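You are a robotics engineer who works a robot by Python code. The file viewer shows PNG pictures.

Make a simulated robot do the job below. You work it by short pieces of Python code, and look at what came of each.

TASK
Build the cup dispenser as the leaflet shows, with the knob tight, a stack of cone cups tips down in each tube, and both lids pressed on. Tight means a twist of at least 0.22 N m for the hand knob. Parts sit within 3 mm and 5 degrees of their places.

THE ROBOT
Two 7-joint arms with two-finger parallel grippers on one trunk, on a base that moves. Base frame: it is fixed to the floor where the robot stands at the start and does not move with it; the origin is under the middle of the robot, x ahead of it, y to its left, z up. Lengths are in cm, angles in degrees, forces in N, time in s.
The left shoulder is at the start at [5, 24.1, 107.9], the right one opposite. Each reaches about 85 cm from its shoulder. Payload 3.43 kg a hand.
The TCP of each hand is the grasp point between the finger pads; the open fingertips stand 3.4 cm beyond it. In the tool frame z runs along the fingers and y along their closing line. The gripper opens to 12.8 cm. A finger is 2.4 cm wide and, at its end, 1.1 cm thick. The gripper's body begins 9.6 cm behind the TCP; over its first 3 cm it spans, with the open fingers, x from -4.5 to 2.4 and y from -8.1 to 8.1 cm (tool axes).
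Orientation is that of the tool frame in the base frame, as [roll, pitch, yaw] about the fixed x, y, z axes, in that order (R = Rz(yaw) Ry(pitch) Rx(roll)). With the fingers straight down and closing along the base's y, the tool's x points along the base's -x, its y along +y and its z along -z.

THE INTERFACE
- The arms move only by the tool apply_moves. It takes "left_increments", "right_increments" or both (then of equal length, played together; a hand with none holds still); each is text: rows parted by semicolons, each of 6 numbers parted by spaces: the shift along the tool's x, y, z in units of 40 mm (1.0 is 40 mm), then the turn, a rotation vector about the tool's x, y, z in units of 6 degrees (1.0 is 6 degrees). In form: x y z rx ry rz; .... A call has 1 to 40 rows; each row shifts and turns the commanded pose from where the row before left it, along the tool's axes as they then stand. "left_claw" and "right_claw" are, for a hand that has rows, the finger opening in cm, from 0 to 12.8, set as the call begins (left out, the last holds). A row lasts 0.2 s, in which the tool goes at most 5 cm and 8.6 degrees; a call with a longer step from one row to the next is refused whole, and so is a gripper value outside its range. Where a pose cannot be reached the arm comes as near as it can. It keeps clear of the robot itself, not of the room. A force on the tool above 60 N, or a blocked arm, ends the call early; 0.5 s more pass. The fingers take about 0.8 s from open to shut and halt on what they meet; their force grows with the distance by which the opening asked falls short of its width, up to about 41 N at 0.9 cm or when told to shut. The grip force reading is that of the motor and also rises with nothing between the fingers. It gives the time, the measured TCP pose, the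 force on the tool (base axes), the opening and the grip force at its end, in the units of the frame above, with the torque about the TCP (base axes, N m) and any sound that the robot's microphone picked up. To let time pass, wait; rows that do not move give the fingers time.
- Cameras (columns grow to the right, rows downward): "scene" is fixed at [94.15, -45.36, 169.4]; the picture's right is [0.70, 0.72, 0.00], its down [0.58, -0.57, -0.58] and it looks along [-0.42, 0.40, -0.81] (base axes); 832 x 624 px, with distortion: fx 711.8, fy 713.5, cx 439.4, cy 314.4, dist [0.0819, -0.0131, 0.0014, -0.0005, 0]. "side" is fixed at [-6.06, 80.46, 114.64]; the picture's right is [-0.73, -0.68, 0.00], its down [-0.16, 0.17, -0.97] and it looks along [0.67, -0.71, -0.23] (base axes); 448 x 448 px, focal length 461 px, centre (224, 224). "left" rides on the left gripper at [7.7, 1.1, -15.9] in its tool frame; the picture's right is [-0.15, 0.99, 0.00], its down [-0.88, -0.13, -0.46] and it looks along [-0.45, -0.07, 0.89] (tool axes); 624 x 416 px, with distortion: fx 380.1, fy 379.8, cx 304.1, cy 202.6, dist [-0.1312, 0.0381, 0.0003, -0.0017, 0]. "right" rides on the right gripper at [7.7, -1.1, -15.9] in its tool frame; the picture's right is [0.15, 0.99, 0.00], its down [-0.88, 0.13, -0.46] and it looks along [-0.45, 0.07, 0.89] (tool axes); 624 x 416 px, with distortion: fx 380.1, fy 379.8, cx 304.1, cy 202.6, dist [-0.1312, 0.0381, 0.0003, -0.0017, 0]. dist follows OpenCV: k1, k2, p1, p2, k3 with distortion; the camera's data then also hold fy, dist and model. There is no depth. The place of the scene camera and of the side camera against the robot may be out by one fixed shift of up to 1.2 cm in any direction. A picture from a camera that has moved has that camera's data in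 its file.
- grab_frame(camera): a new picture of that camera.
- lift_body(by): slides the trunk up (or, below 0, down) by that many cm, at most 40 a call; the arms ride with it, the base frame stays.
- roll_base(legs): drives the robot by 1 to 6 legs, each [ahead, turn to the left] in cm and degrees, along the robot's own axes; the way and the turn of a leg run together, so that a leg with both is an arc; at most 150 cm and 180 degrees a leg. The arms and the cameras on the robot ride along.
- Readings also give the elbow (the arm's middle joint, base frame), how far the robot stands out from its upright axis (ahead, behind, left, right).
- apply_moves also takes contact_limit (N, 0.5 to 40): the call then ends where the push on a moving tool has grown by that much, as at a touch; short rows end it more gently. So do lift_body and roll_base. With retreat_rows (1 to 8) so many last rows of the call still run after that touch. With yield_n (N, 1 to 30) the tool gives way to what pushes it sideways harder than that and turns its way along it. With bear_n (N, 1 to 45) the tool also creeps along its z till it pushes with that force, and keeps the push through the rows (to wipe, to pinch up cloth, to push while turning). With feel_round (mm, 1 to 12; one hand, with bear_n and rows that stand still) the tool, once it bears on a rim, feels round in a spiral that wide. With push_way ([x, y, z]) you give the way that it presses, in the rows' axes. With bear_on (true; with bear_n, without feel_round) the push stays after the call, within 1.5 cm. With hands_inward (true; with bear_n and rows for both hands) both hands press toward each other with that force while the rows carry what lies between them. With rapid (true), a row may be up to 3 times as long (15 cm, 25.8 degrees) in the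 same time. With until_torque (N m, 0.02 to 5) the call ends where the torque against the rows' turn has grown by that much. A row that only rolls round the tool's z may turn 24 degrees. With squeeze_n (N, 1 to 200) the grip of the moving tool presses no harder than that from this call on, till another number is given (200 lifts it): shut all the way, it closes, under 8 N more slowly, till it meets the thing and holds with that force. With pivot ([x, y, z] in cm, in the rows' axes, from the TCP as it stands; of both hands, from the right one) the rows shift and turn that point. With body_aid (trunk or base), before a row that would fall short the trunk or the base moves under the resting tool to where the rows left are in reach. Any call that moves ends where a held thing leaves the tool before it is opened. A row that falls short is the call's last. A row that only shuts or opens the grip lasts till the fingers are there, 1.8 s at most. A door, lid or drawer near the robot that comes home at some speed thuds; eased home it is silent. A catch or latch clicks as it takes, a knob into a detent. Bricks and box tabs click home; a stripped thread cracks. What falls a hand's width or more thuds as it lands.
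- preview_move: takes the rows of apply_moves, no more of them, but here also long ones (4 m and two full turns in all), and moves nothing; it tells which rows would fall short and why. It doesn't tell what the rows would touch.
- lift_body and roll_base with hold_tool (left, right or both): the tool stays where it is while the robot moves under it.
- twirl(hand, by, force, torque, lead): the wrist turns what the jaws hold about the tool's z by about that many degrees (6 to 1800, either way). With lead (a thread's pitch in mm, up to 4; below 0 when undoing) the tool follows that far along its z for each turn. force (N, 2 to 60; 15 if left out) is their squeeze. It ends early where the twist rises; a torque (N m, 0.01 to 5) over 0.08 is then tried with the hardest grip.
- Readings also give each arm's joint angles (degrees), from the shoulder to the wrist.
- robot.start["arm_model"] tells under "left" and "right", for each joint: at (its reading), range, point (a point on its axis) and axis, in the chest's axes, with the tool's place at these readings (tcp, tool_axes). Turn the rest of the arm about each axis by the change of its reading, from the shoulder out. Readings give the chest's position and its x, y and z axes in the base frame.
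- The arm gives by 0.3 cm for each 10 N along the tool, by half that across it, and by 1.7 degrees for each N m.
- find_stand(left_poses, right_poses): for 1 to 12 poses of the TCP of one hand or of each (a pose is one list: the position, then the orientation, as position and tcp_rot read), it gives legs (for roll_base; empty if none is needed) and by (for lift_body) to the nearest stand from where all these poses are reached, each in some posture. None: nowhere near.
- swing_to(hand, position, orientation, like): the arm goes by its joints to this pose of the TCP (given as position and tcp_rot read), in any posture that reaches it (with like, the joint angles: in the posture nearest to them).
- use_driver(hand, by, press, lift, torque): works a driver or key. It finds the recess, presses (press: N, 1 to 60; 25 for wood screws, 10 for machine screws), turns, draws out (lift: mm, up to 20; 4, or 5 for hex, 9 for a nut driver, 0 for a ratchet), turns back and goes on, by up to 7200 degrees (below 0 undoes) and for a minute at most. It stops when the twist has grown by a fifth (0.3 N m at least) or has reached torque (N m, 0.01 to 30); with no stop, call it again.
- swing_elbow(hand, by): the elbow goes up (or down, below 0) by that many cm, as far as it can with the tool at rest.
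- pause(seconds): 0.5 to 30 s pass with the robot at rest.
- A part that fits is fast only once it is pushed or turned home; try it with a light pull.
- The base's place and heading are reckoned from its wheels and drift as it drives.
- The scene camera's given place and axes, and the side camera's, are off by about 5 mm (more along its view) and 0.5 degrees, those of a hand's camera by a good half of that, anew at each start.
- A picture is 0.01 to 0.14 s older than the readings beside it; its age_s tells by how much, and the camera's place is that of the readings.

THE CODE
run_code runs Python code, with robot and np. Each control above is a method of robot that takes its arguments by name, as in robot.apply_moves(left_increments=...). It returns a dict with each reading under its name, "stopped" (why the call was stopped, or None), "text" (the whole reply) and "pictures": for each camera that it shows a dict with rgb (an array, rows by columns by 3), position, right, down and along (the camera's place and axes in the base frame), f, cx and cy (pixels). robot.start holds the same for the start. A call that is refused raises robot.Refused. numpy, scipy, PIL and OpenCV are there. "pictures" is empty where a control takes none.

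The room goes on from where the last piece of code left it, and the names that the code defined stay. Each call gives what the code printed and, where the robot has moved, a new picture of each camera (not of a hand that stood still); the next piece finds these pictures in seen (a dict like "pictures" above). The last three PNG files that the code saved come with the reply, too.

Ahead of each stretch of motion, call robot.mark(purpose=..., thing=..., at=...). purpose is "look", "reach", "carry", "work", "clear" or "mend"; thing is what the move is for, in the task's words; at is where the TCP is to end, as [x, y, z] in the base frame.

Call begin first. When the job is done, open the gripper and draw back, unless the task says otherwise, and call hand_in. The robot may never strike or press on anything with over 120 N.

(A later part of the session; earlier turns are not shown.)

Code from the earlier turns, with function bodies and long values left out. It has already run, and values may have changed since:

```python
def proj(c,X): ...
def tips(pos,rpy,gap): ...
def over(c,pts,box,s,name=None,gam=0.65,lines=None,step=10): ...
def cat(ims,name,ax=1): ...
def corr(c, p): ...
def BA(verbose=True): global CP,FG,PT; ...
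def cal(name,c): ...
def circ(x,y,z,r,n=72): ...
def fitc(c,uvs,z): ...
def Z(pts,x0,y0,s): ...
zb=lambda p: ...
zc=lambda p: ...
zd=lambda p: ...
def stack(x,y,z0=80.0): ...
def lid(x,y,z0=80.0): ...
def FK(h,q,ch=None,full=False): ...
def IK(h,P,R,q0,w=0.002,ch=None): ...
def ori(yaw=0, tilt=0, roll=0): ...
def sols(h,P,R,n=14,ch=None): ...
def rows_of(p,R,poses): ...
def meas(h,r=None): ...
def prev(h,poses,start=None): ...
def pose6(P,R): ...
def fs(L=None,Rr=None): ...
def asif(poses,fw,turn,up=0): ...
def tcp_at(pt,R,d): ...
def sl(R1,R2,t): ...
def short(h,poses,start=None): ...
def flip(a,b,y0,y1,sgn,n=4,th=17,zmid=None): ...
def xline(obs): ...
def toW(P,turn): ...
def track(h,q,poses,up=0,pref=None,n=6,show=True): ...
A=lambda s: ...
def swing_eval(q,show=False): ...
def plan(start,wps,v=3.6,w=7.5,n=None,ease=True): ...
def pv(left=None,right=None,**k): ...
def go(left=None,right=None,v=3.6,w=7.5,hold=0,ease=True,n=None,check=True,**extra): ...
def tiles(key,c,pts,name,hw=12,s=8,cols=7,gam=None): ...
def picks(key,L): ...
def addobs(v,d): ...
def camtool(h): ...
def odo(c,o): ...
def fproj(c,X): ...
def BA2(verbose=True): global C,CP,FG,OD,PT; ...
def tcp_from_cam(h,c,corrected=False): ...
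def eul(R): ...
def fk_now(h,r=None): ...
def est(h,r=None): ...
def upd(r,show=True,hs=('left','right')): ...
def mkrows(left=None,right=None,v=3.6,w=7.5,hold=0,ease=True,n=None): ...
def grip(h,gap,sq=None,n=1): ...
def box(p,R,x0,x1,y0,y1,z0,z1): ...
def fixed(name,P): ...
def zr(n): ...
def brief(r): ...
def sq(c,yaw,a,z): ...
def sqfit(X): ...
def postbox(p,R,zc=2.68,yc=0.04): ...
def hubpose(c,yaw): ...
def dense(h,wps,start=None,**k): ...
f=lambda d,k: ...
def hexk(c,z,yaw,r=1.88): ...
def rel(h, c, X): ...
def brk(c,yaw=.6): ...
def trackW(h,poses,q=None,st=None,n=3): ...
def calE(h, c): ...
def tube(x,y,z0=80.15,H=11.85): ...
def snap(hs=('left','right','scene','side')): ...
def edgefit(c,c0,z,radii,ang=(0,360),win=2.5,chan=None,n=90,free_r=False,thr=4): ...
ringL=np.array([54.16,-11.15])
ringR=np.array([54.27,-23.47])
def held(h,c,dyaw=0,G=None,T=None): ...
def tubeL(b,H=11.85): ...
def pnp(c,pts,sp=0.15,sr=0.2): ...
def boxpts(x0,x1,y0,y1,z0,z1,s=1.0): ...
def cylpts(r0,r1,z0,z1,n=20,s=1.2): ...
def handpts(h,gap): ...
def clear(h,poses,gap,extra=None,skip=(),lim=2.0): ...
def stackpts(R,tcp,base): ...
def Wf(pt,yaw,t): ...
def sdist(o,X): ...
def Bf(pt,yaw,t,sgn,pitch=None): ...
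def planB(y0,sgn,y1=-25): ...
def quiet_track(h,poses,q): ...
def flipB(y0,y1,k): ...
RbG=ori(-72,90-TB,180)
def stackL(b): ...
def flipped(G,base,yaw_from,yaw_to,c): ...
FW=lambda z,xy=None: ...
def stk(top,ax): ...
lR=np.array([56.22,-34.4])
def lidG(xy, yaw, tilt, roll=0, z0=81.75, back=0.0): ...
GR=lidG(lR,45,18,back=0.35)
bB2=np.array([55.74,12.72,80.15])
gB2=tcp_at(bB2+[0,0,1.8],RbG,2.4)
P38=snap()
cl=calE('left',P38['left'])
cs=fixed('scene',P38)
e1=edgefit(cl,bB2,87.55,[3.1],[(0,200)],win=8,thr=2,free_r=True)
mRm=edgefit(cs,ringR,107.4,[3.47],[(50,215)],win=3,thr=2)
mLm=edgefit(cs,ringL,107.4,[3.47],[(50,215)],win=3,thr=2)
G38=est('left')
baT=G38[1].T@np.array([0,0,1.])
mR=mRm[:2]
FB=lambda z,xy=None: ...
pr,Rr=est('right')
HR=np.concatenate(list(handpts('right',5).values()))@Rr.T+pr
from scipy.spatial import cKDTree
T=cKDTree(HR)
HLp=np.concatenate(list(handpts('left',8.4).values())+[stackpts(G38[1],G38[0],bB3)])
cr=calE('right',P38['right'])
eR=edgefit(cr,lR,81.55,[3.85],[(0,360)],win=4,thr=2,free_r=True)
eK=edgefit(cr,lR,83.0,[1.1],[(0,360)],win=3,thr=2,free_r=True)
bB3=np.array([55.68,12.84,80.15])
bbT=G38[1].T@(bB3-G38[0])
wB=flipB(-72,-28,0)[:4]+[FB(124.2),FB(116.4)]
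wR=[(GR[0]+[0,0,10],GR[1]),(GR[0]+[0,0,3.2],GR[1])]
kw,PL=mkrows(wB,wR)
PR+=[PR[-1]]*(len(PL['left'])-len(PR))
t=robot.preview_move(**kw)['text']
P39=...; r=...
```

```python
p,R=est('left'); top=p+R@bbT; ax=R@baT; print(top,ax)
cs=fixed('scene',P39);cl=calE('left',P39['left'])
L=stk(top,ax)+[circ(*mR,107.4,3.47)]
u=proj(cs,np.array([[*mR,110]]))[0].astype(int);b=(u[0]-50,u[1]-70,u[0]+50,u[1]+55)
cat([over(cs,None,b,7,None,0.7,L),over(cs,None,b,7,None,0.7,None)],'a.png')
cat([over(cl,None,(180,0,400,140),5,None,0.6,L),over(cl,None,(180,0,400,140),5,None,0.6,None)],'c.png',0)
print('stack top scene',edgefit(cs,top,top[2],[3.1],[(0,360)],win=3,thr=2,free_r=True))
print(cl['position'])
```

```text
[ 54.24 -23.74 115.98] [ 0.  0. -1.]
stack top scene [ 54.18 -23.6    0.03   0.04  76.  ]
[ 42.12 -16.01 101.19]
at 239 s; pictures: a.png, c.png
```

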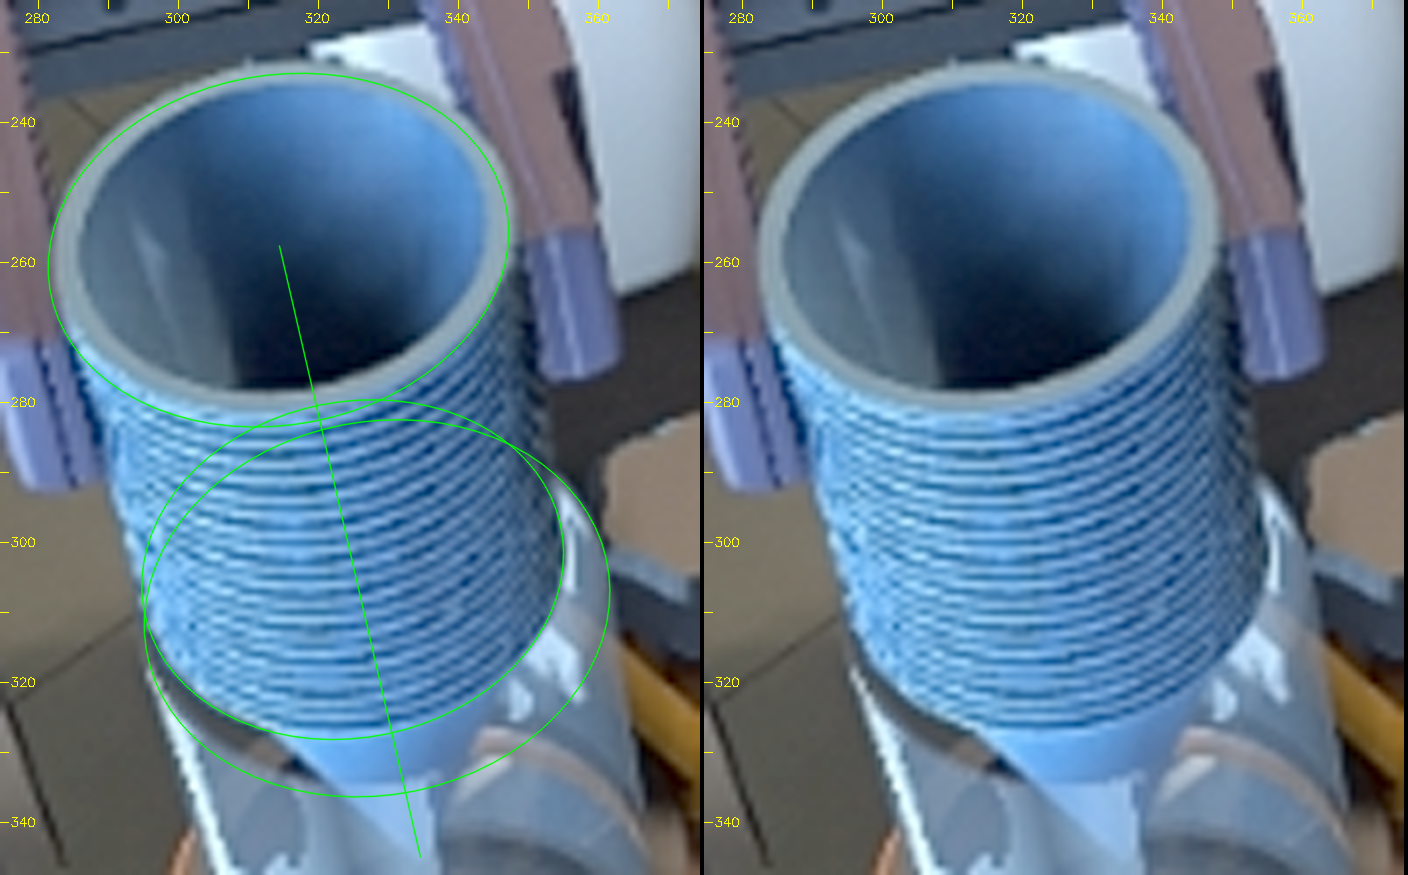

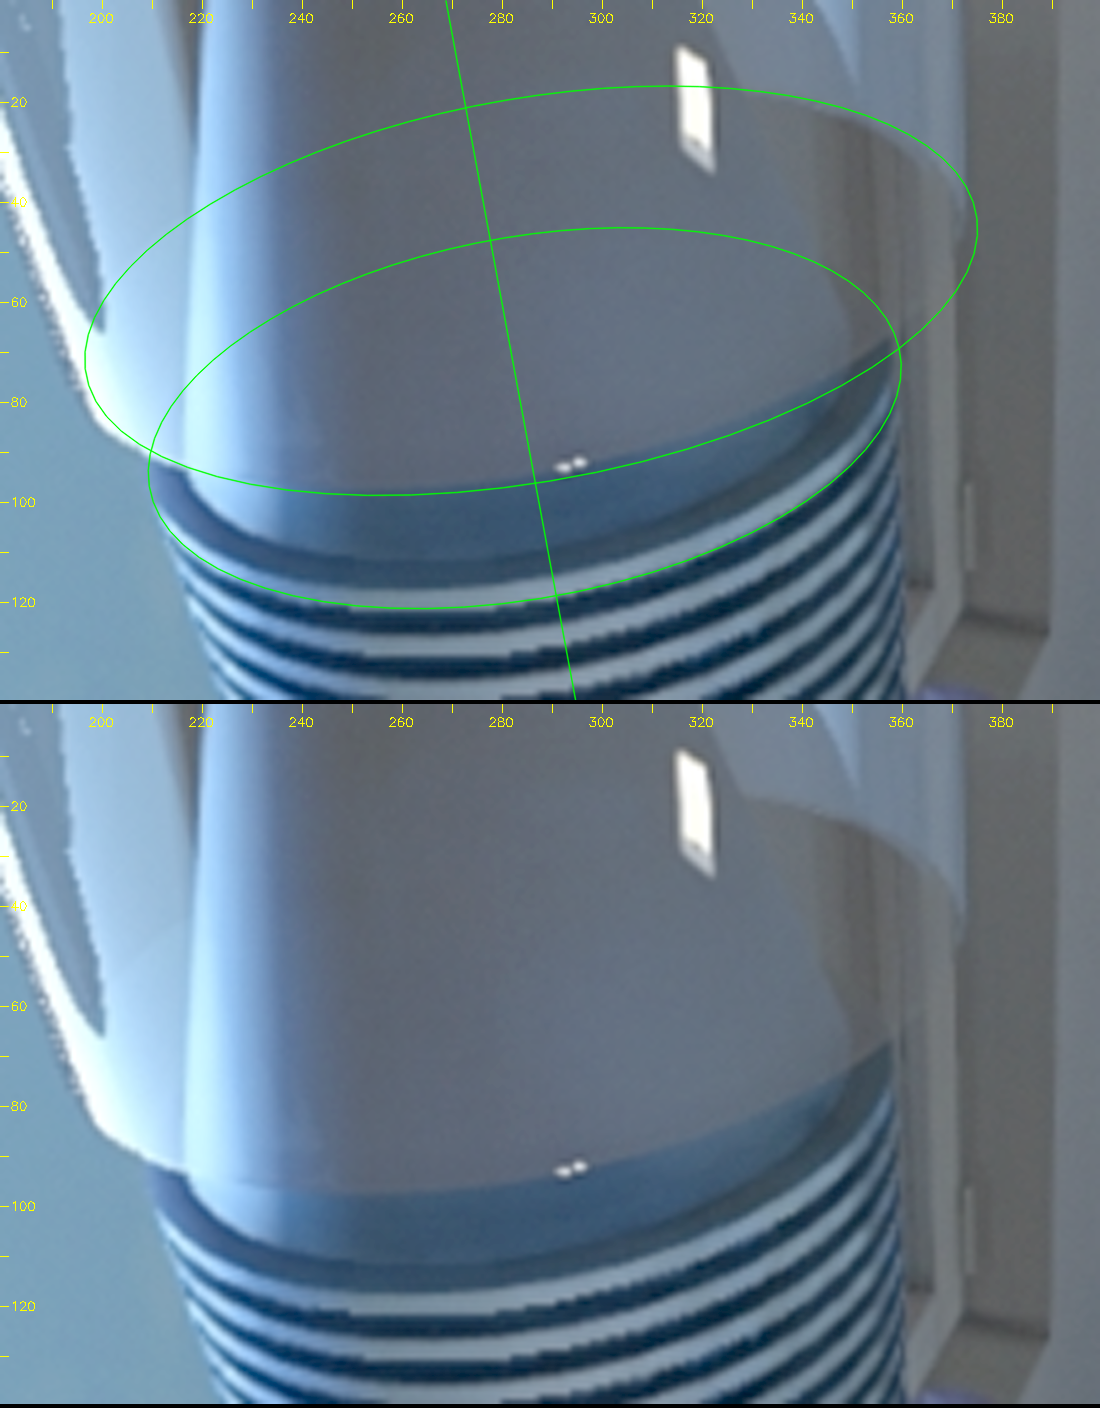

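```python
p,R=est('left')
d=np.array([0.06,0.19,0])
robot.mark(purpose='carry',thing='blue stack of cone cups',at=list(p+d+[0,0,-4.45]))
r=go(left=[(p+d+[0,0,-0.5],R),(p+d+[0,0,-1.2],R),(p+d+[0,0,-3.0],R),(p+d+[0,0,-4.45],R)],v=0.5,contact_limit=4)
p,R=est('left'); print(p+R@bbT,R@baT)
```

```text
t 241.1 stopped: stopped in row 6 (left hand): the force on the tool changed by as much as was asked; the commanded pose now lies on the row's line, as far along as the tool got
  left [52.43, -22.43, 112.28] [-0.8, 70.8, -28.7] F [-0.1, 0.3, -0.1] T [0.01, 0.02, 0.01] gap 6.06 gf 18.9 
    q [62.2, 14.0, -82.9, 105.4, 135.7, 78.7, -93.0] elb [40.76, 17.02, 101.94]
[ 54.32 -23.49 114.79] [ 0.01  0.   -1.  ]
at 241 s; pictures: scene, left, side
```

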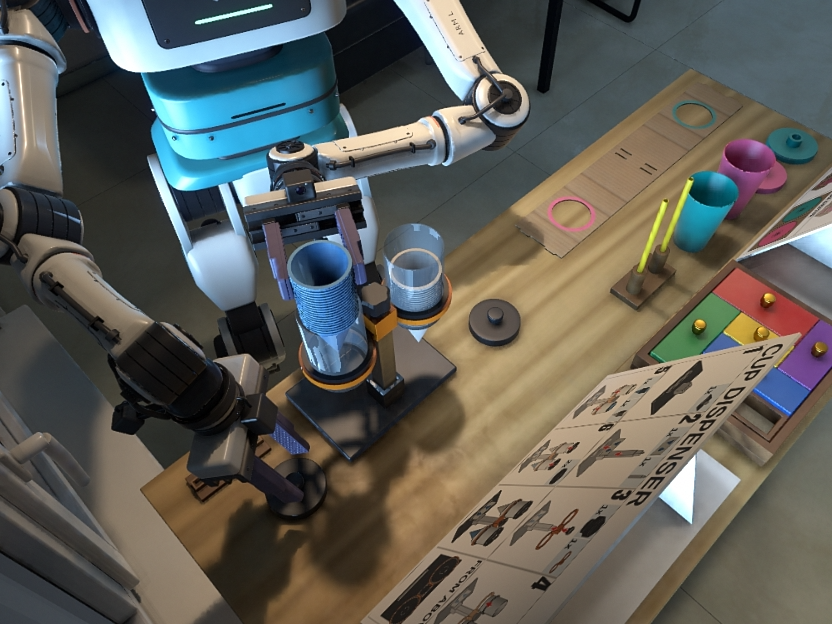

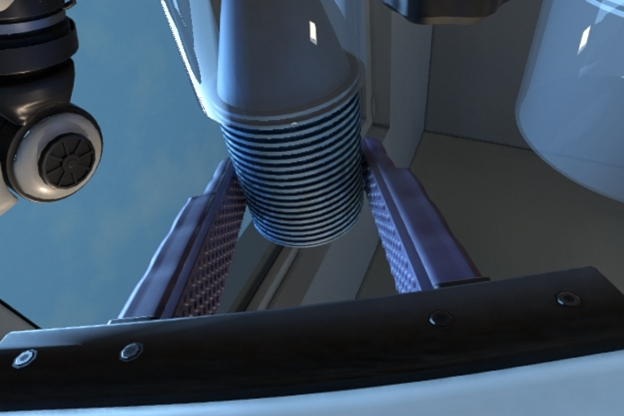

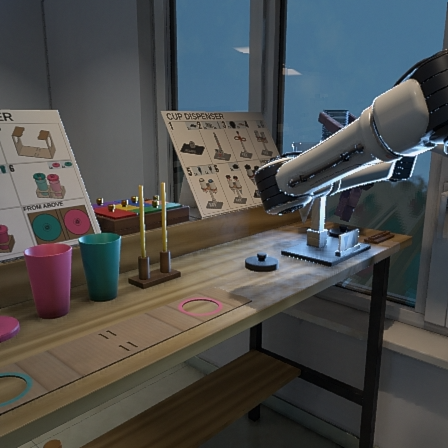

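```python
P40=snap()
p,R=est('left'); top=p+R@bbT; ax=R@baT; print(top,ax)
cs=fixed('scene',P40);cl=calE('left',P40['left'])
L=stk(top,ax)+[circ(*mR,107.4,3.47)]
u=proj(cs,np.array([[*mR,108]]))[0].astype(int);b=(u[0]-45,u[1]-45,u[0]+45,u[1]+45)
cat([over(cs,None,b,8,None,0.7,L),over(cs,None,b,8,None,0.7,None)],'a.png')
cat([over(cl,None,(180,20,400,160),5,None,0.6,L),over(cl,None,(180,20,400,160),5,None,0.6,None)],'c.png',0)
print(r['text'][:900])
```

```text
[ 54.31 -23.52 114.84] [ 0.01  0.   -1.  ]
time_s: 241.1
left_position: [52.43, -22.43, 112.28]
left_tcp_rot: [-0.8, 70.8, -28.7]
left_wrist_force: [-0.1, 0.3, -0.1]
left_ft_torque: [0.01, 0.02, 0.01]
left_finger_gap: 6.06
left_gripper_force: 18.9
left_joint angles: [62.2, 14.0, -82.9, 105.4, 135.7, 78.7, -93.0]
left_elbow: [40.76, 17.02, 101.94]
right_position: [55.9, -34.64, 88.43]
right_tcp_rot: [180.0, 18.2, -134.8]
right_wrist_force: [-0.5, -0.2, -0.2]
right_ft_torque: [0.04, 0.0, 0.01]
right_finger_gap: 5.06
right_gripper_force: 0.1
right_joint angles: [67.8, 14.3, -45.8, 51.3, 60.4, -89.1, -40.4]
right_elbow: [21.24, -39.9, 105.56]
left joints allow a turn about the tool's z of: [110.0, -220.0]
trunk travel left (down, up): [-32.9, 7.2]
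robot x, y, heading: [0.13, 0.1, -20.2]
stands out: [70.1, 28.0, 34.9, 37.7]
chest position: [-0.04, -0.13, 115.68]
chest axes: [[0.9396, -0.3422, -0.0001], [0.3422, 0.9396, 0.0], [0.0001,
at 241 s; pictures: a.png, c.png
```

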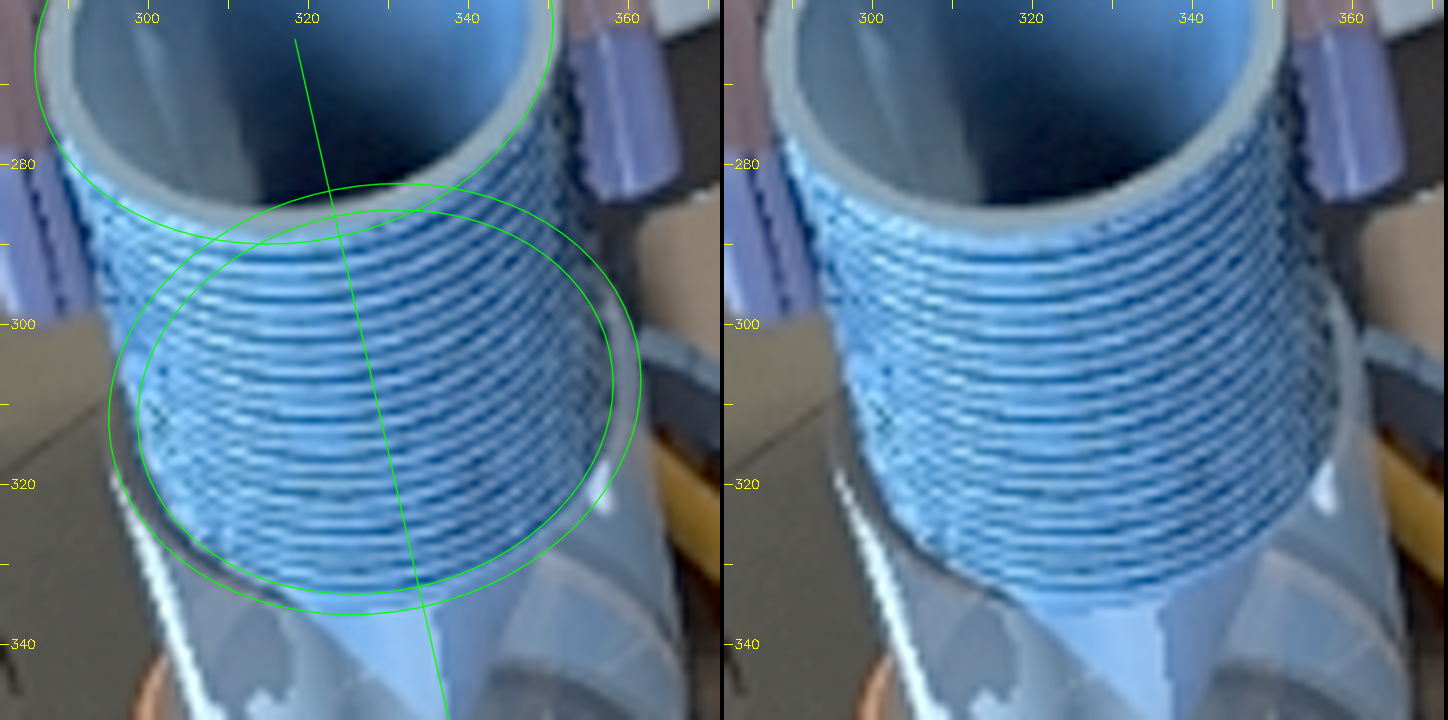

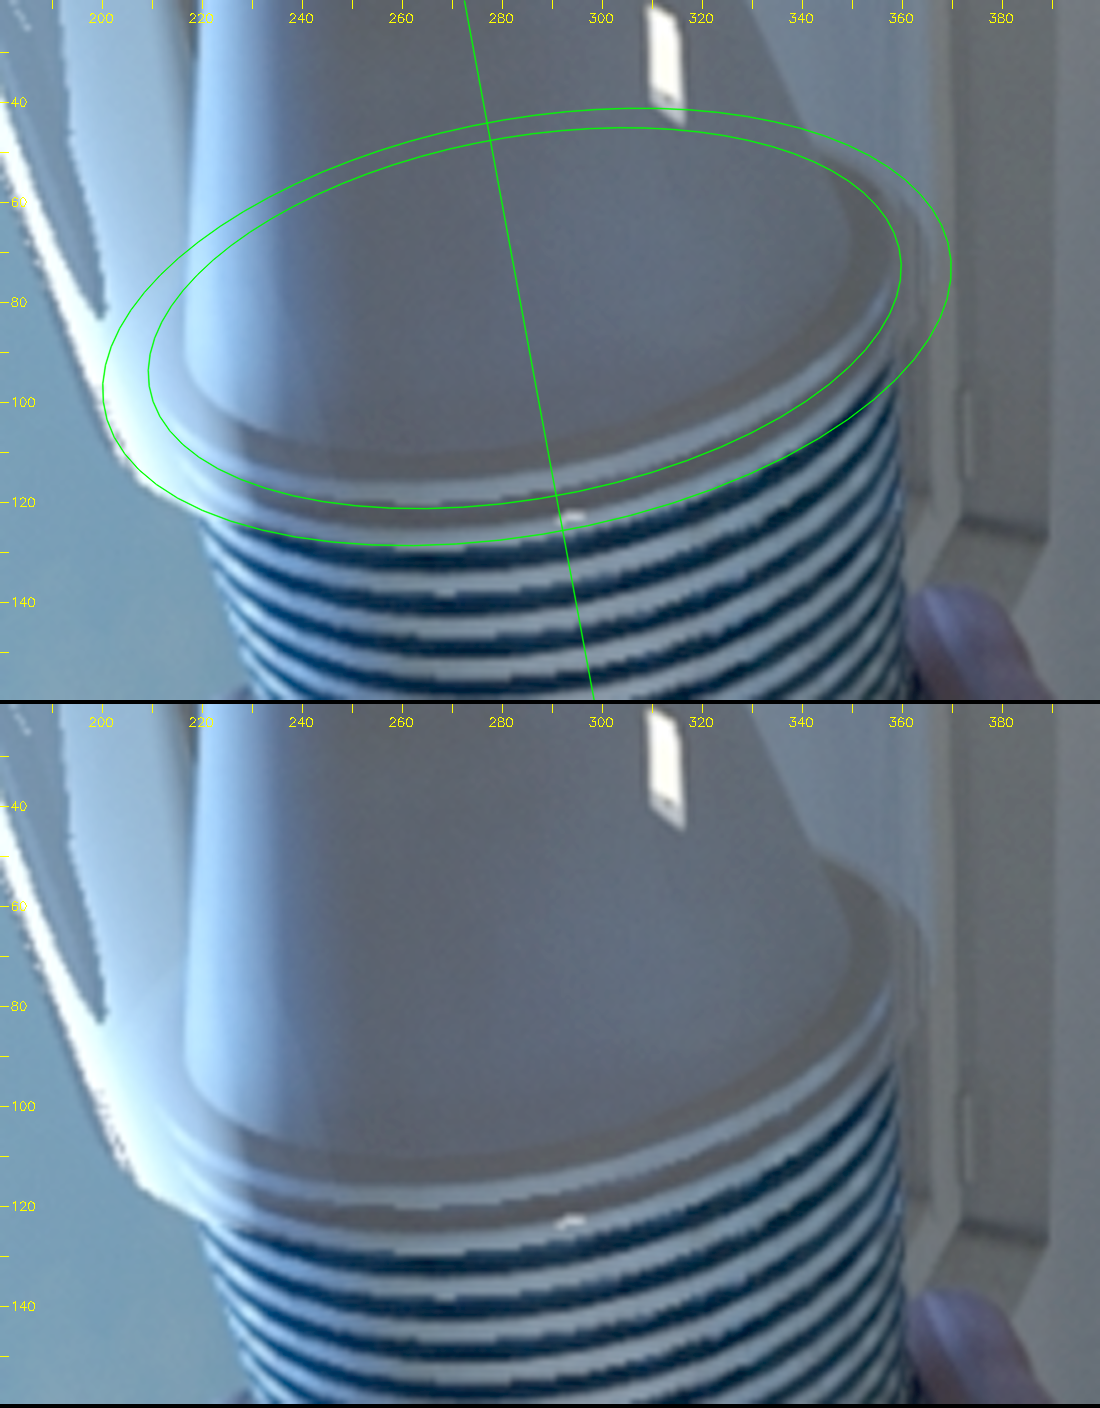

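```python
p,R=est('left')
d=-0.06*np.array([.88,-.47,0])-0.04*np.array([.47,.88,0])
robot.mark(purpose='carry',thing='blue stack of cone cups',at=list(p+d+[0,0,-3.3]))
r=go(left=[(p+d+[0,0,-0.08],R),(p+d+[0,0,-0.6],R),(p+d+[0,0,-2.0],R),(p+d+[0,0,-3.3],R)],v=0.35,contact_limit=5)
p,R=est('left'); print(p+R@bbT,R@baT)
```

```text
t 243.9 stopped: None
  left [52.21, -22.37, 108.76] [-0.3, 71.2, -28.2] F [-0.2, 1.0, -0.4] T [0.0, 0.0, 0.0] gap 6.06 gf 18.5 
    q [58.9, 14.1, -85.0, 103.4, 131.8, 78.4, -90.1] elb [39.73, 17.25, 100.23]
[ 54.09 -23.45 111.3 ] [ 0.    0.01 -1.  ]
at 244 s; pictures: scene, left, side
```

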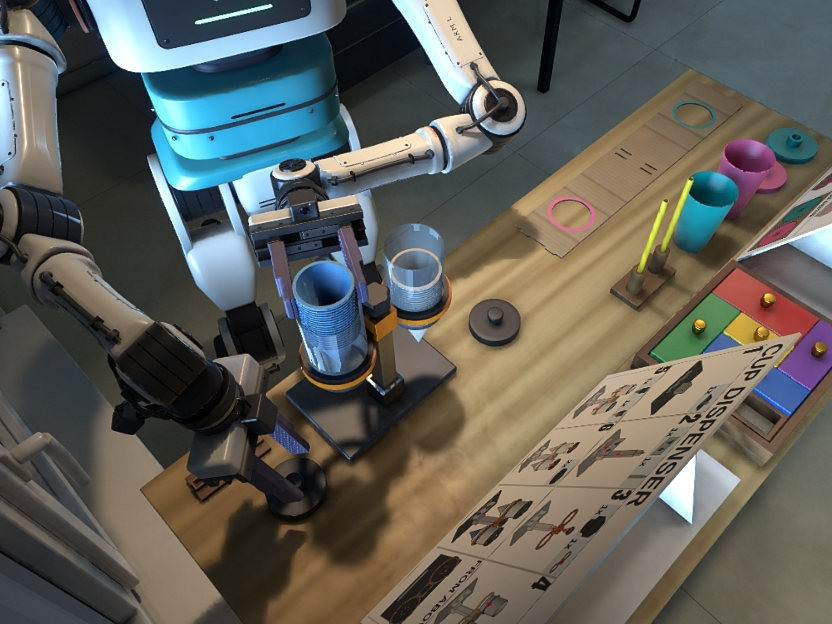

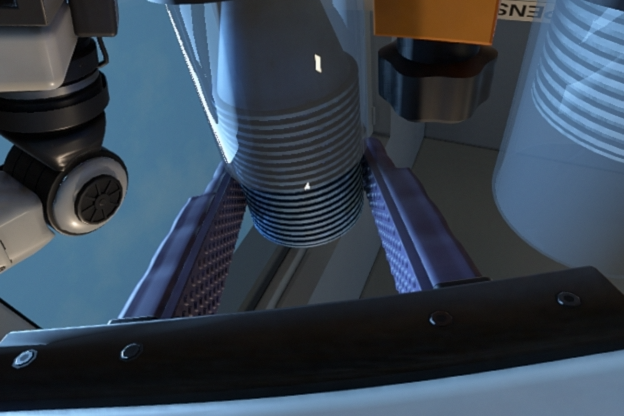

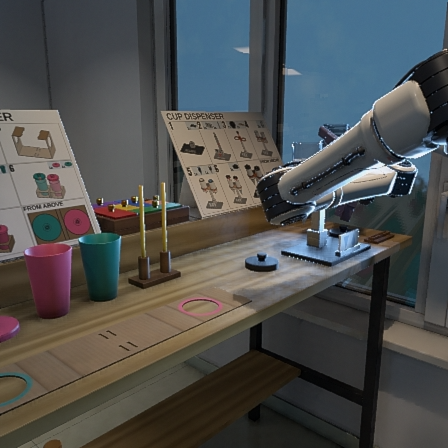

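```python
p,R=est('left')
robot.mark(purpose='clear',thing='blue stack of cone cups',at=list(p))
r=robot.apply_moves(left_increments=zr(4),left_claw=7.8); upd(r,True,['left']); print([l for l in r['text'].split('\n') if 'sound' in l.lower() or 'heard' in l.lower()])
```

```text
t 245.0 stopped: None
  left [52.21, -22.37, 108.75] [-0.3, 71.2, -28.2] F [-0.4, 0.2, 0.3] T [0.0, -0.04, -0.01] gap 7.78 gf 0.2 
    q [58.9, 14.1, -85.0, 103.4, 131.8, 78.4, -90.0] elb [39.73, 17.25, 100.23]
[]
at 245 s; pictures: scene, left, side
```

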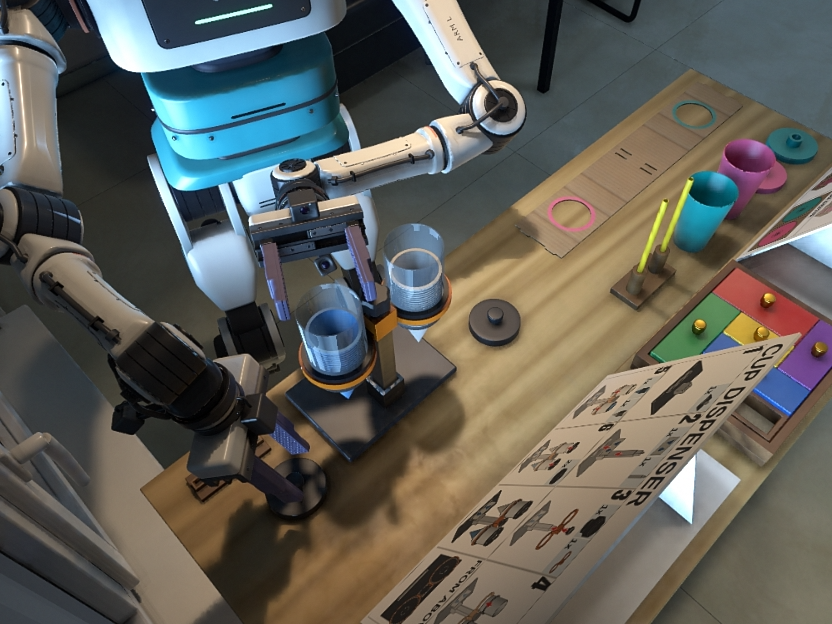

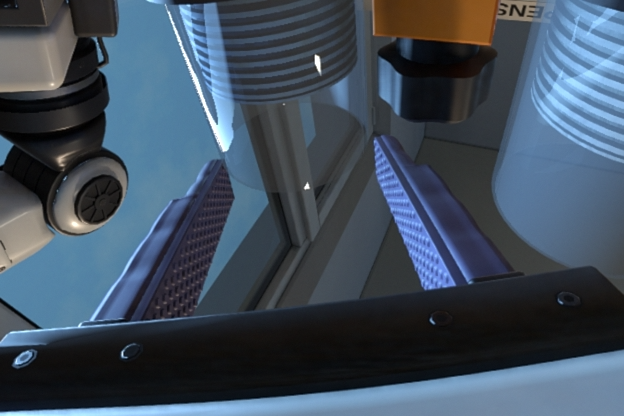

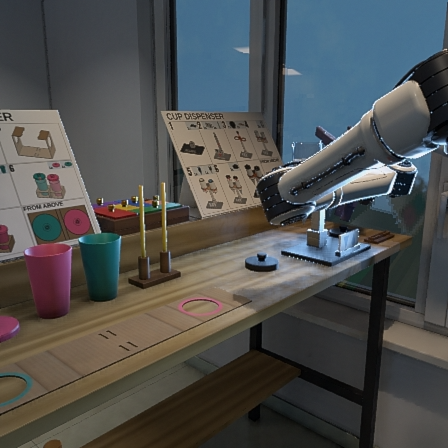

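```python
P41=snap()
cs=fixed('scene',P41);cr=calE('right',P41['right'])
lL=np.array([56.21,2.4])
print('lidL scene',edgefit(cs,lL,81.55,[3.85],[(60,220)],win=3,thr=2),edgefit(cs,lL,83.0,[1.1],[(0,360)],win=2,thr=1.5))
print('lidR hand',edgefit(cr,lR,81.55,[3.83],[(-60,150)],win=4,thr=1.5),edgefit(cr,lR,83.0,[1.1],[(0,360)],win=4,thr=1.0,free_r=True))
over(cr,None,(235,30,390,180),7,'a.png',0.45,[circ(*lR,81.55,3.83),circ(*lR,80.15,3.83),circ(*lR,83,1.1),circ(*lR,81.55,1.1)])
st=est('left')
for yaw in (-30,-50,-70):
    GL=(np.r_[lL,85.15],ori(yaw,0,0))
    wL=[(st[0]+[-0.5,0.3,4.5],ori(-28,98,0)),((54,-14,116),ori(-28+.3*(yaw+28),62,0)),((56,-2,113),ori(-28+.8*(yaw+28),22,0)),((56.2,2.6,103),ori(yaw,3,0)),(GL[0]+[0,0,3.5],GL[1])]
    print(yaw,dense('left',wL+[GL,(GL[0]+[0,0,25],GL[1]),((54.2,-11.2,114),GL[1]),((54.2,-11.2,111),GL[1])]))
    PL=plan(st,wL+[GL]);clear('left',PL,6,skip=('white','blue'),lim=3);trackW('left',PL+[(GL[0]+[0,0,25],GL[1]),(np.array([54.2,-11.2,111]),GL[1])],n=4)
```

```text
lidL scene [56.26  2.29  0.    0.02 90.  ] [56.16  2.46  0.    0.03 89.  ]
lidR hand [ 56.09 -34.66   0.     0.03  84.  ] [ 56.11 -34.58   0.08   0.02  86.  ]
-30 34 rows: left: row 7, 8, 9, 10, 11, 12, 13, 14, 15, 16, 17, 18, 19, 20, 21, 24, 25, 26, 27, 28, 29, 30, 31, 32 (row 7: the arm would meet the robot's body; short by 1.9 cm and 6.0 degrees; another posture of the arm reaches the last pose)
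   close: [((0.15, 21), ('fing', 'lidL')), ((0.84, 21), ('body', 'ringL')), ((1.32, 0), ('fing', 'tubeR')), ((1.6, 21), ('fing', 'table')), ((1.79, 21), ('body', 'tubeL')), ((1.85, 20), ('fing', 'lidLk')), ((2.57, 0), ('fing', 'tubeL'))]
   0 q [ 60.  14. -83. 106. 137.  79. -94.] elb [ 40.  17. 101.] wr [ 32. -12. 103.] err 0.0
   4 q [  46.   -5.  -40.  118.  163.   89. -149.] elb [33.  9. 95.] wr [ 32.  -8. 120.] err 0.0
   8 q [  53.  -19.  -17.  110.  163.  114. -171.] elb [ 32.   2. 100.] wr [ 38.  -5. 128.] err 4.6
   12 q [ 113.  -11.   19.    3.  163.  110. -171.] elb [ 37.   7. 129.] wr [ 61.  -8. 140.] err 14.0
   16 q [  96.   -8.   16.    3.  163.  110. -171.] elb [ 40.   7. 121.] wr [ 66.  -7. 124.] err 13.5
   20 q [  81.   -9.   11.    3.  163.   97. -171.] elb [ 40.   6. 113.] wr [ 66.  -8. 108.] err 12.8
   23 q [ 108.  -18.   22.    3.  163.  114. -171.] elb [ 36.   3. 127.] wr [ 58. -15. 135.] err 4.6
   elbow y range 2.3 17.0
-50 34 rows: left: row 6, 7, 8, 9, 10, 11, 12, 13, 14, 15, 16, 17, 18, 19, 20, 21, 25, 26, 27, 28, 29, 30, 31, 32 (row 6: the arm would meet the robot's body; short by 0.7 cm and 2.0 degrees; another posture of the arm reaches the last pose)
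   close: [((0.15, 22), ('fing', 'lidL')), ((1.28, 0), ('fing', 'tubeR')), ((1.6, 22), ('fing', 'table')), ((1.85, 21), ('fing', 'lidLk')), ((2.41, 0), ('body', 'tubeL')), ((2.46, 20), ('body', 'ringL')), ((2.57, 0), ('fing', 'tubeL'))]
   0 q [ 60.  14. -83. 106. 137.  79. -94.] elb [ 40.  17. 101.] wr [ 32. -12. 103.] err 0.0
   4 q [  43.   -6.  -38.  119.  163.   85. -153.] elb [32.  9. 94.] wr [ 32.  -7. 119.] err 0.0
   8 q [  52.  -20.  -20.  113.  163.  114. -171.] elb [31.  2. 99.] wr [ 36.  -6. 128.] err 7.0
   12 q [  58.  -20.  -11.   91.  163.  114. -171.] elb [ 33.   2. 102.] wr [ 45.  -9. 127.] err 19.0
   16 q [ 100.  -14.   16.    3.  163.  112. -171.] elb [ 38.   4. 123.] wr [ 63. -12. 127.] err 19.9
   20 q [  82.  -15.    6.    3.  163.   98. -171.] elb [ 38.   3. 114.] wr [ 63. -14. 109.] err 19.0
   24 q [ 109.  -22.   24.    3.  163.  114. -171.] elb [ 34.   1. 127.] wr [ 55. -18. 135.] err 10.9
   elbow y range 1.4 17.0
-70 35 rows: left: row 6, 7, 8, 9, 10, 11, 12, 13, 14, 15, 16, 17, 18, 19, 20, 21, 22, 27, 28, 29, 30, 31, 32, 33 (row 6: the arm would meet the robot's body; short by 1.4 cm and 5.0 degrees; another posture of the arm reaches the last pose)
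   close: [((0.15, 22), ('fing', 'lidL')), ((1.32, 0), ('fing', 'tubeR')), ((1.6, 22), ('fing', 'table')), ((1.85, 22), ('fing', 'lidLk')), ((2.44, 0), ('body', 'tubeL')), ((2.58, 0), ('fing', 'tubeL'))]
   0 q [ 60.  14. -83. 106. 137.  79. -94.] elb [ 40.  17. 101.] wr [ 32. -12. 103.] err 0.0
   4 q [  38.  -12.  -32.  120.  163.   83. -164.] elb [29.  7. 93.] wr [ 33.  -6. 120.] err 0.0
   8 q [  50.  -21.  -22.  115.  163.  114. -171.] elb [31.  2. 99.] wr [ 34.  -6. 128.] err 10.7
   12 q [  49.  -18.  -22.  104.  163.  114. -171.] elb [31.  3. 98.] wr [ 39.  -9. 124.] err 23.9
   16 q [  29.    1.  -38.  114.  163.  114. -171.] elb [28. 15. 89.] wr [ 36.  -7. 109.] err 30.4
   20 q [  23.    2.  -41.  106.  163.  114. -171.] elb [26. 16. 88.] wr [ 36.  -8. 102.] err 25.8
   24 q [ 110.  -22.   29.    3.  163.  114. -171.] elb [ 34.   2. 127.] wr [ 55. -18. 136.] err 20.1
   elbow y range 1.6 17.0
at 245 s; pictures: scene, side, a.png
```

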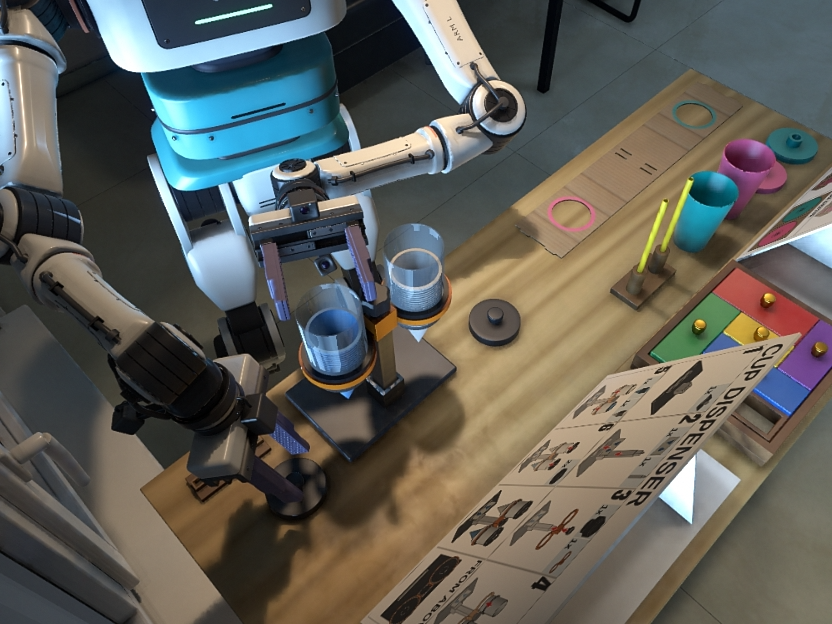

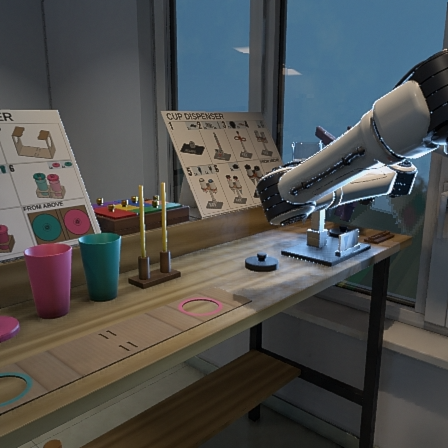

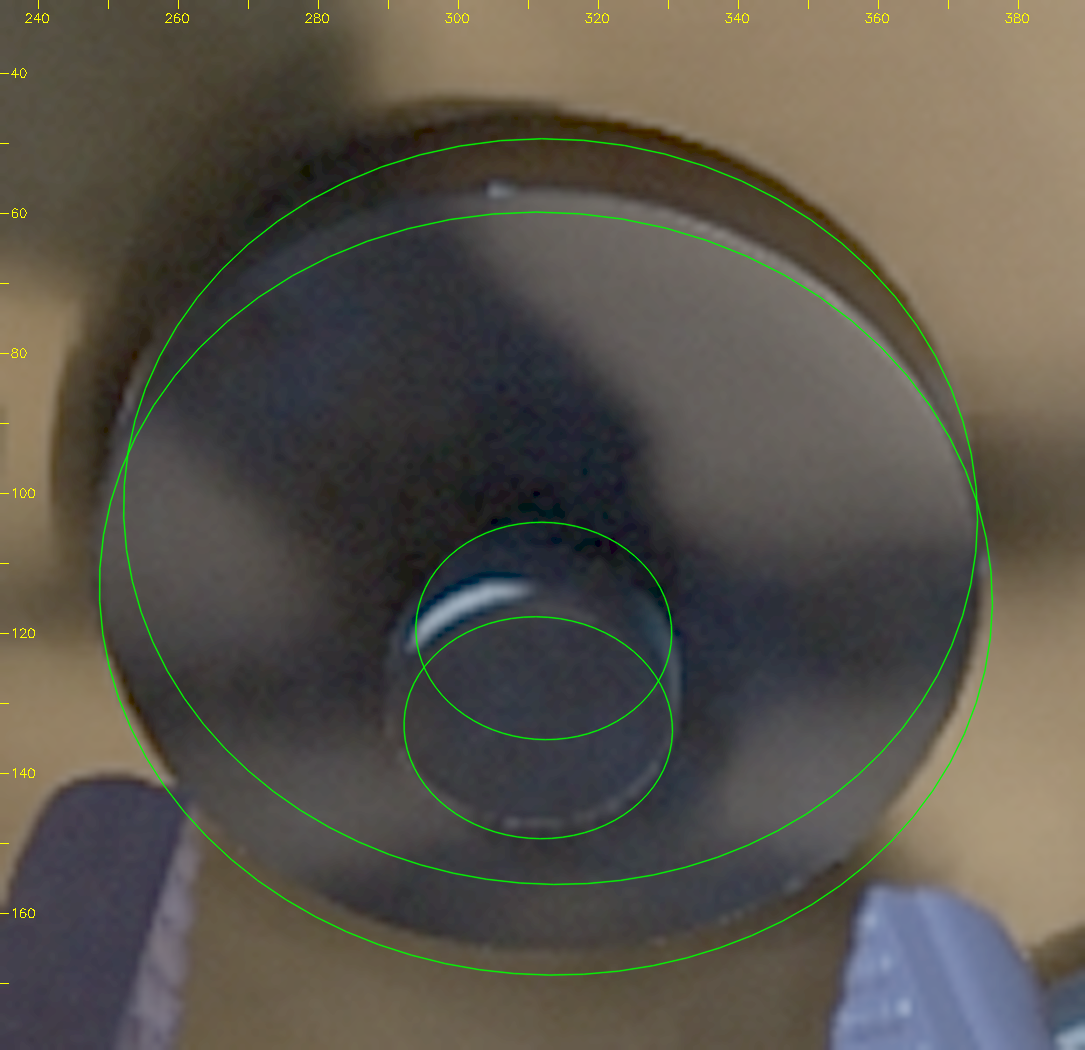

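```python
st=est('left')
def pathL(psi,k):
    # final heading psi (vertical); roll back by rho on the way
    y1=-45;rho=y1-psi
    f1,f2,f3={0:(.15,.6,.95),1:(.3,.85,1.),2:(.1,.4,.8)}[k]
    return [(st[0]+[-0.5,0.3,5.5],ori(-29,104,2)),((53.5,-14,119),ori(-35,90,max(rho*f1,20))),((55,-4,117),ori(-42,60,rho*f2)),((56,2,110),ori(y1,22,rho*f3)),((56.2,2.6,100),ori(y1,2,rho)),(np.r_[lL,88.6],ori(psi,0,0))]
for psi in (-90,-120,-150,-180,-210):
    for k in (0,1):
        wL=pathL(psi,k);R_=wL[-1][1]
        print(psi,k,dense('left',wL+[(np.r_[lL,85.15],R_)])[:230])
    PL=plan(st,wL+[(np.r_[lL,85.15],R_)]);clear('left',PL,6,skip=('white','blue'),lim=3);trackW('left',PL+[(np.r_[lL,110],R_),(np.array([54.2,-11.2,113]),R_)],n=5)
```

```text
-90 0 24 rows: left: row 6, 7, 8, 9, 10, 11, 12, 13, 14, 15, 16, 17, 18, 19, 21 (row 6: joint 5, 7 at its end ; short by 2.8 cm and 7.0 degrees; another posture of the arm reaches the last pose)
-90 1 25 rows: left: row 6, 7, 8, 9, 10, 11, 12, 13, 14, 15, 16, 17, 18, 19, 20, 22 (row 6: joint 5, 7 at its end ; short by 2.2 cm and 6.0 degrees; another posture of the arm reaches the last pose)
   close: [((0.15, 24), ('fing', 'lidL')), ((1.25, 0), ('fing', 'tubeR')), ((1.6, 24), ('fing', 'table')), ((1.85, 23), ('fing', 'lidLk')), ((2.27, 0), ('body', 'tubeL')), ((2.56, 0), ('fing', 'tubeL'))]
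   0 q [ 60.  14. -84. 105. 134.  79. -93.] elb [ 40.  17. 101.] wr [ 32. -12. 103.] err 0.0
   5 q [  39.    4.  -37.  128.  163.   76. -171.] elb [33. 14. 93.] wr [ 32.  -2. 118.] err 3.1
   10 q [  40.   21.  -50.  139.  163.   94. -171.] elb [35. 23. 94.] wr [ 28.   1. 114.] err 17.7
   15 q [  34.   30.  -61.  143.  163.  106. -171.] elb [33. 29. 93.] wr [ 26.   3. 108.] err 29.6
   20 q [  21.   31.  -63.  136.  163.  107. -171.] elb [28. 31. 90.] wr [ 25.   3. 100.] err 32.3
   25 q [  28.   29.  -62.  143.  163.  114. -171.] elb [31. 28. 91.] wr [ 24.   3. 106.] err 38.2
   26 q [  52.  -22.  -38.   82.  163.  114. -171.] elb [ 31.   1. 100.] wr [ 37. -22. 119.] err 35.5
   elbow y range 0.8 32.7
-120 0 26 rows: left: row 6, 7, 8, 9, 10, 11, 12, 13, 14, 15, 16, 17, 18, 19, 20, 21, 22, 23 (row 6: joint 5, 7 at its end ; short by 2.5 cm and 7.0 degrees; another posture of the arm reaches the last pose)
-120 1 27 rows: left: row 6, 7, 8, 9, 10, 11, 12, 13, 14, 15, 16, 17, 18, 19, 20, 21, 22, 23, 25 (row 6: joint 5, 7 at its end ; short by 2.0 cm and 6.0 degrees; another posture of the arm reaches the last pose)
   close: [((0.15, 26), ('fing', 'lidL')), ((1.29, 0), ('fing', 'tubeR')), ((1.6, 26), ('fing', 'table')), ((1.85, 26), ('fing', 'lidLk')), ((2.27, 0), ('body', 'tubeL')), ((2.56, 0), ('fing', 'tubeL'))]
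   0 q [ 60.  14. -84. 105. 134.  79. -93.] elb [ 40.  17. 101.] wr [ 32. -12. 103.] err 0.0
   5 q [  40.    5.  -38.  128.  163.   75. -171.] elb [33. 15. 93.] wr [ 33.  -3. 117.] err 2.8
   10 q [  46.   35.  -57.  137.  163.   77. -171.] elb [37. 30. 98.] wr [ 31.   3. 111.] err 13.8
   15 q [ 95.  54. -64. 113.  82. -83. -37.] elb [ 39.  37. 118.] wr [ 45.  11. 132.] err 0.0
   20 q [  94.   41.  -77.   89.   91. -102.  -52.] elb [ 42.  30. 118.] wr [ 55.   4. 126.] err 0.0
   25 q [ 80.  39. -85.  86.  82. -88. -53.] elb [ 43.  29. 111.] wr [ 56.   2. 110.] err 0.0
   28 q [ 108.    9.  -79.   53.   97. -111.  -53.] elb [ 42.  14. 125.] wr [ 54. -11. 137.] err 0.0
   elbow y range 13.1 37.6
-150 0 29 rows: left: row 6, 7, 8, 9, 10, 11, 12, 13, 14, 15, 16, 17, 18, 19, 20, 21, 22, 23, 24, 25, 27 (row 6: joint 5, 7 at its end ; short by 2.2 cm and 7.0 degrees; another posture of the arm reaches the last pose)
-150 1 30 rows: left: row 6, 7, 8, 9, 10, 11, 12, 13, 14, 15, 16, 17, 18, 19, 20, 21, 22, 23, 24, 25, 26, 28 (row 6: joint 5, 7 at its end ; short by 0.5 cm and 2.0 degrees; another posture of the arm reaches the last pose)
   close: [((0.15, 29), ('fing', 'lidL')), ((1.3, 0), ('fing', 'tubeR')), ((1.6, 29), ('fing', 'table')), ((1.85, 28), ('fing', 'lidLk')), ((2.14, 29), ('body', 'ringL')), ((2.25, 0), ('body', 'tubeL')), ((2.55, 0), ('fing', 'tubeL'))]
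   0 q [ 60.  14. -84. 106. 135.  79. -93.] elb [ 40.  17. 101.] wr [ 32. -12. 103.] err 0.0
   5 q [  41.    7.  -39.  126.  163.   72. -171.] elb [34. 16. 93.] wr [ 33.  -3. 117.] err 1.0
   10 q [  53.   36.  -61.  134.  163.   74. -171.] elb [ 39.  29. 101.] wr [ 33.   2. 112.] err 10.7
   15 q [ 151.   49. -134.  124.   70.  -37.  -23.] elb [ 31.  38. 134.] wr [ 40.  10. 129.] err 0.0
   20 q [ 141.   47. -126.  104.  113.  -62.  -82.] elb [ 34.  36. 132.] wr [ 48.   9. 132.] err 0.0
   25 q [ 120.   33. -129.   88.  117.  -71.  -89.] elb [ 41.  27. 128.] wr [ 56.   3. 120.] err 0.0
   30 q [ 129.   31. -121.   77.  124.  -90.  -93.] elb [ 39.  27. 132.] wr [ 56.   2. 134.] err 0.0
   31 q [ 125.    7. -116.   53.  129.  -95.  -90.] elb [ 38.  14. 133.] wr [ 54. -11. 137.] err 0.0
   elbow y range 13.8 38.7
-180 0 32 rows: left: row 6, 7, 8, 9, 10, 11, 12, 13, 14, 15, 16, 17, 18, 19, 20, 21, 22, 23, 24, 25, 26, 27, 29 (row 6: joint 5, 7 at its end ; short by 2.2 cm and 8.0 degrees; another posture of the arm reaches the last pose)
-180 1 34 rows: left: row 7, 8, 9, 10, 11, 12, 13, 14, 15, 16, 17, 18, 19, 20, 21, 22, 23, 24, 25, 26, 27 (row 7: joint 5, 7 at its end ; short by 0.8 cm and 3.0 degrees; another posture of the arm reaches the last pose)
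   close: [((0.15, 33), ('fing', 'lidL')), ((1.02, 33), ('body', 'ringL')), ((1.28, 0), ('fing', 'tubeR')), ((1.6, 33), ('fing', 'table')), ((1.85, 32), ('fing', 'lidLk')), ((1.97, 33), ('body', 'tubeL')), ((2.54, 0), ('fing', 'tubeL'))]
   0 q [ 60.  14. -84. 106. 135.  79. -93.] elb [ 40.  17. 101.] wr [ 32. -12. 103.] err 0.0
   5 q [  48.   14.  -48.  124.  163.   72. -159.] elb [37. 18. 96.] wr [ 33.  -4. 116.] err 0.0
   10 q [  56.   34.  -63.  132.  163.   74. -171.] elb [ 40.  28. 102.] wr [ 33.   1. 113.] err 8.2
   15 q [ 141.   49. -146.  126.  163.   32. -137.] elb [ 34.  37. 131.] wr [ 42.  11. 118.] err 9.0
   20 q [ 156.   47. -139.  120.   92.  -36.  -74.] elb [ 30.  38. 135.] wr [ 42.  11. 131.] err 0.0
   25 q [ 140.   41. -130.   98.  118.  -66. -116.] elb [ 35.  33. 133.] wr [ 51.   7. 131.] err 0.0
   30 q [ 117.   31. -132.   87.  117.  -66. -118.] elb [ 41.  26. 127.] wr [ 56.   3. 116.] err 0.0
   35 q [ 125.    7. -118.   53.  131.  -95. -120.] elb [ 38.  14. 133.] wr [ 54. -11. 137.] err 0.0
   elbow y range 13.8 38.1
-210 0 35 rows: left: row 6, 7, 8, 9, 10, 11, 12, 13, 14, 15, 16, 17, 18, 19, 20, 21, 22, 23, 24, 31, 32, 33, 34, 35 (row 6: joint 5, 7 at its end ; short by 1.7 cm and 6.0 degrees; another posture of the arm reaches the last pose)
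-210 1 37 rows: left: row 8, 9, 10, 11, 12, 13, 14, 15, 16, 17, 18, 19, 20, 21, 22 (row 8: joint 5, 7 at its end ; short by 1.3 cm and 7.0 degrees; another posture of the arm reaches the last pose)
   close: [((0.15, 36), ('fing', 'lidL')), ((0.84, 36), ('body', 'ringL')), ((1.3, 0), ('fing', 'tubeR')), ((1.6, 36), ('fing', 'table')), ((1.79, 36), ('body', 'tubeL')), ((1.85, 35), ('fing', 'lidLk')), ((2.54, 0), ('fing', 'tubeL'))]
   0 q [ 60.  14. -84. 106. 135.  79. -93.] elb [ 40.  17. 101.] wr [ 32. -12. 103.] err 0.0
   5 q [  58.   19.  -59.  123.  163.   75. -147.] elb [ 40.  20. 101.] wr [ 33.  -5. 115.] err 0.0
   10 q [  60.   34.  -66.  130.  163.   74. -171.] elb [ 40.  27. 103.] wr [ 33.  -0. 113.] err 6.8
   15 q [ 140.   45. -146.  128.  163.   40. -140.] elb [ 35.  35. 132.] wr [ 41.  10. 117.] err 7.6
   20 q [ 143.   49. -146.  117.  163.   11. -171.] elb [ 34.  37. 132.] wr [ 47.  12. 121.] err 10.9
   25 q [ 145.   52. -126.  112.  103.  -52. -126.] elb [ 33.  38. 132.] wr [ 45.  11. 132.] err 0.0
   30 q [ 128.   36. -126.   89.  119.  -75. -149.] elb [ 39.  29. 131.] wr [ 55.   4. 127.] err 0.0
   35 q [ 109.   31. -130.   86.  110.  -63. -146.] elb [ 43.  26. 123.] wr [ 56.   2. 110.] err 0.0
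   38 q [ 124.    7. -115.   53.  129.  -96. -150.] elb [ 38.  14. 132.] wr [ 54. -11. 137.] err 0.0
   elbow y range 13.9 38.9
at 245 s; pictures: scene, side
```

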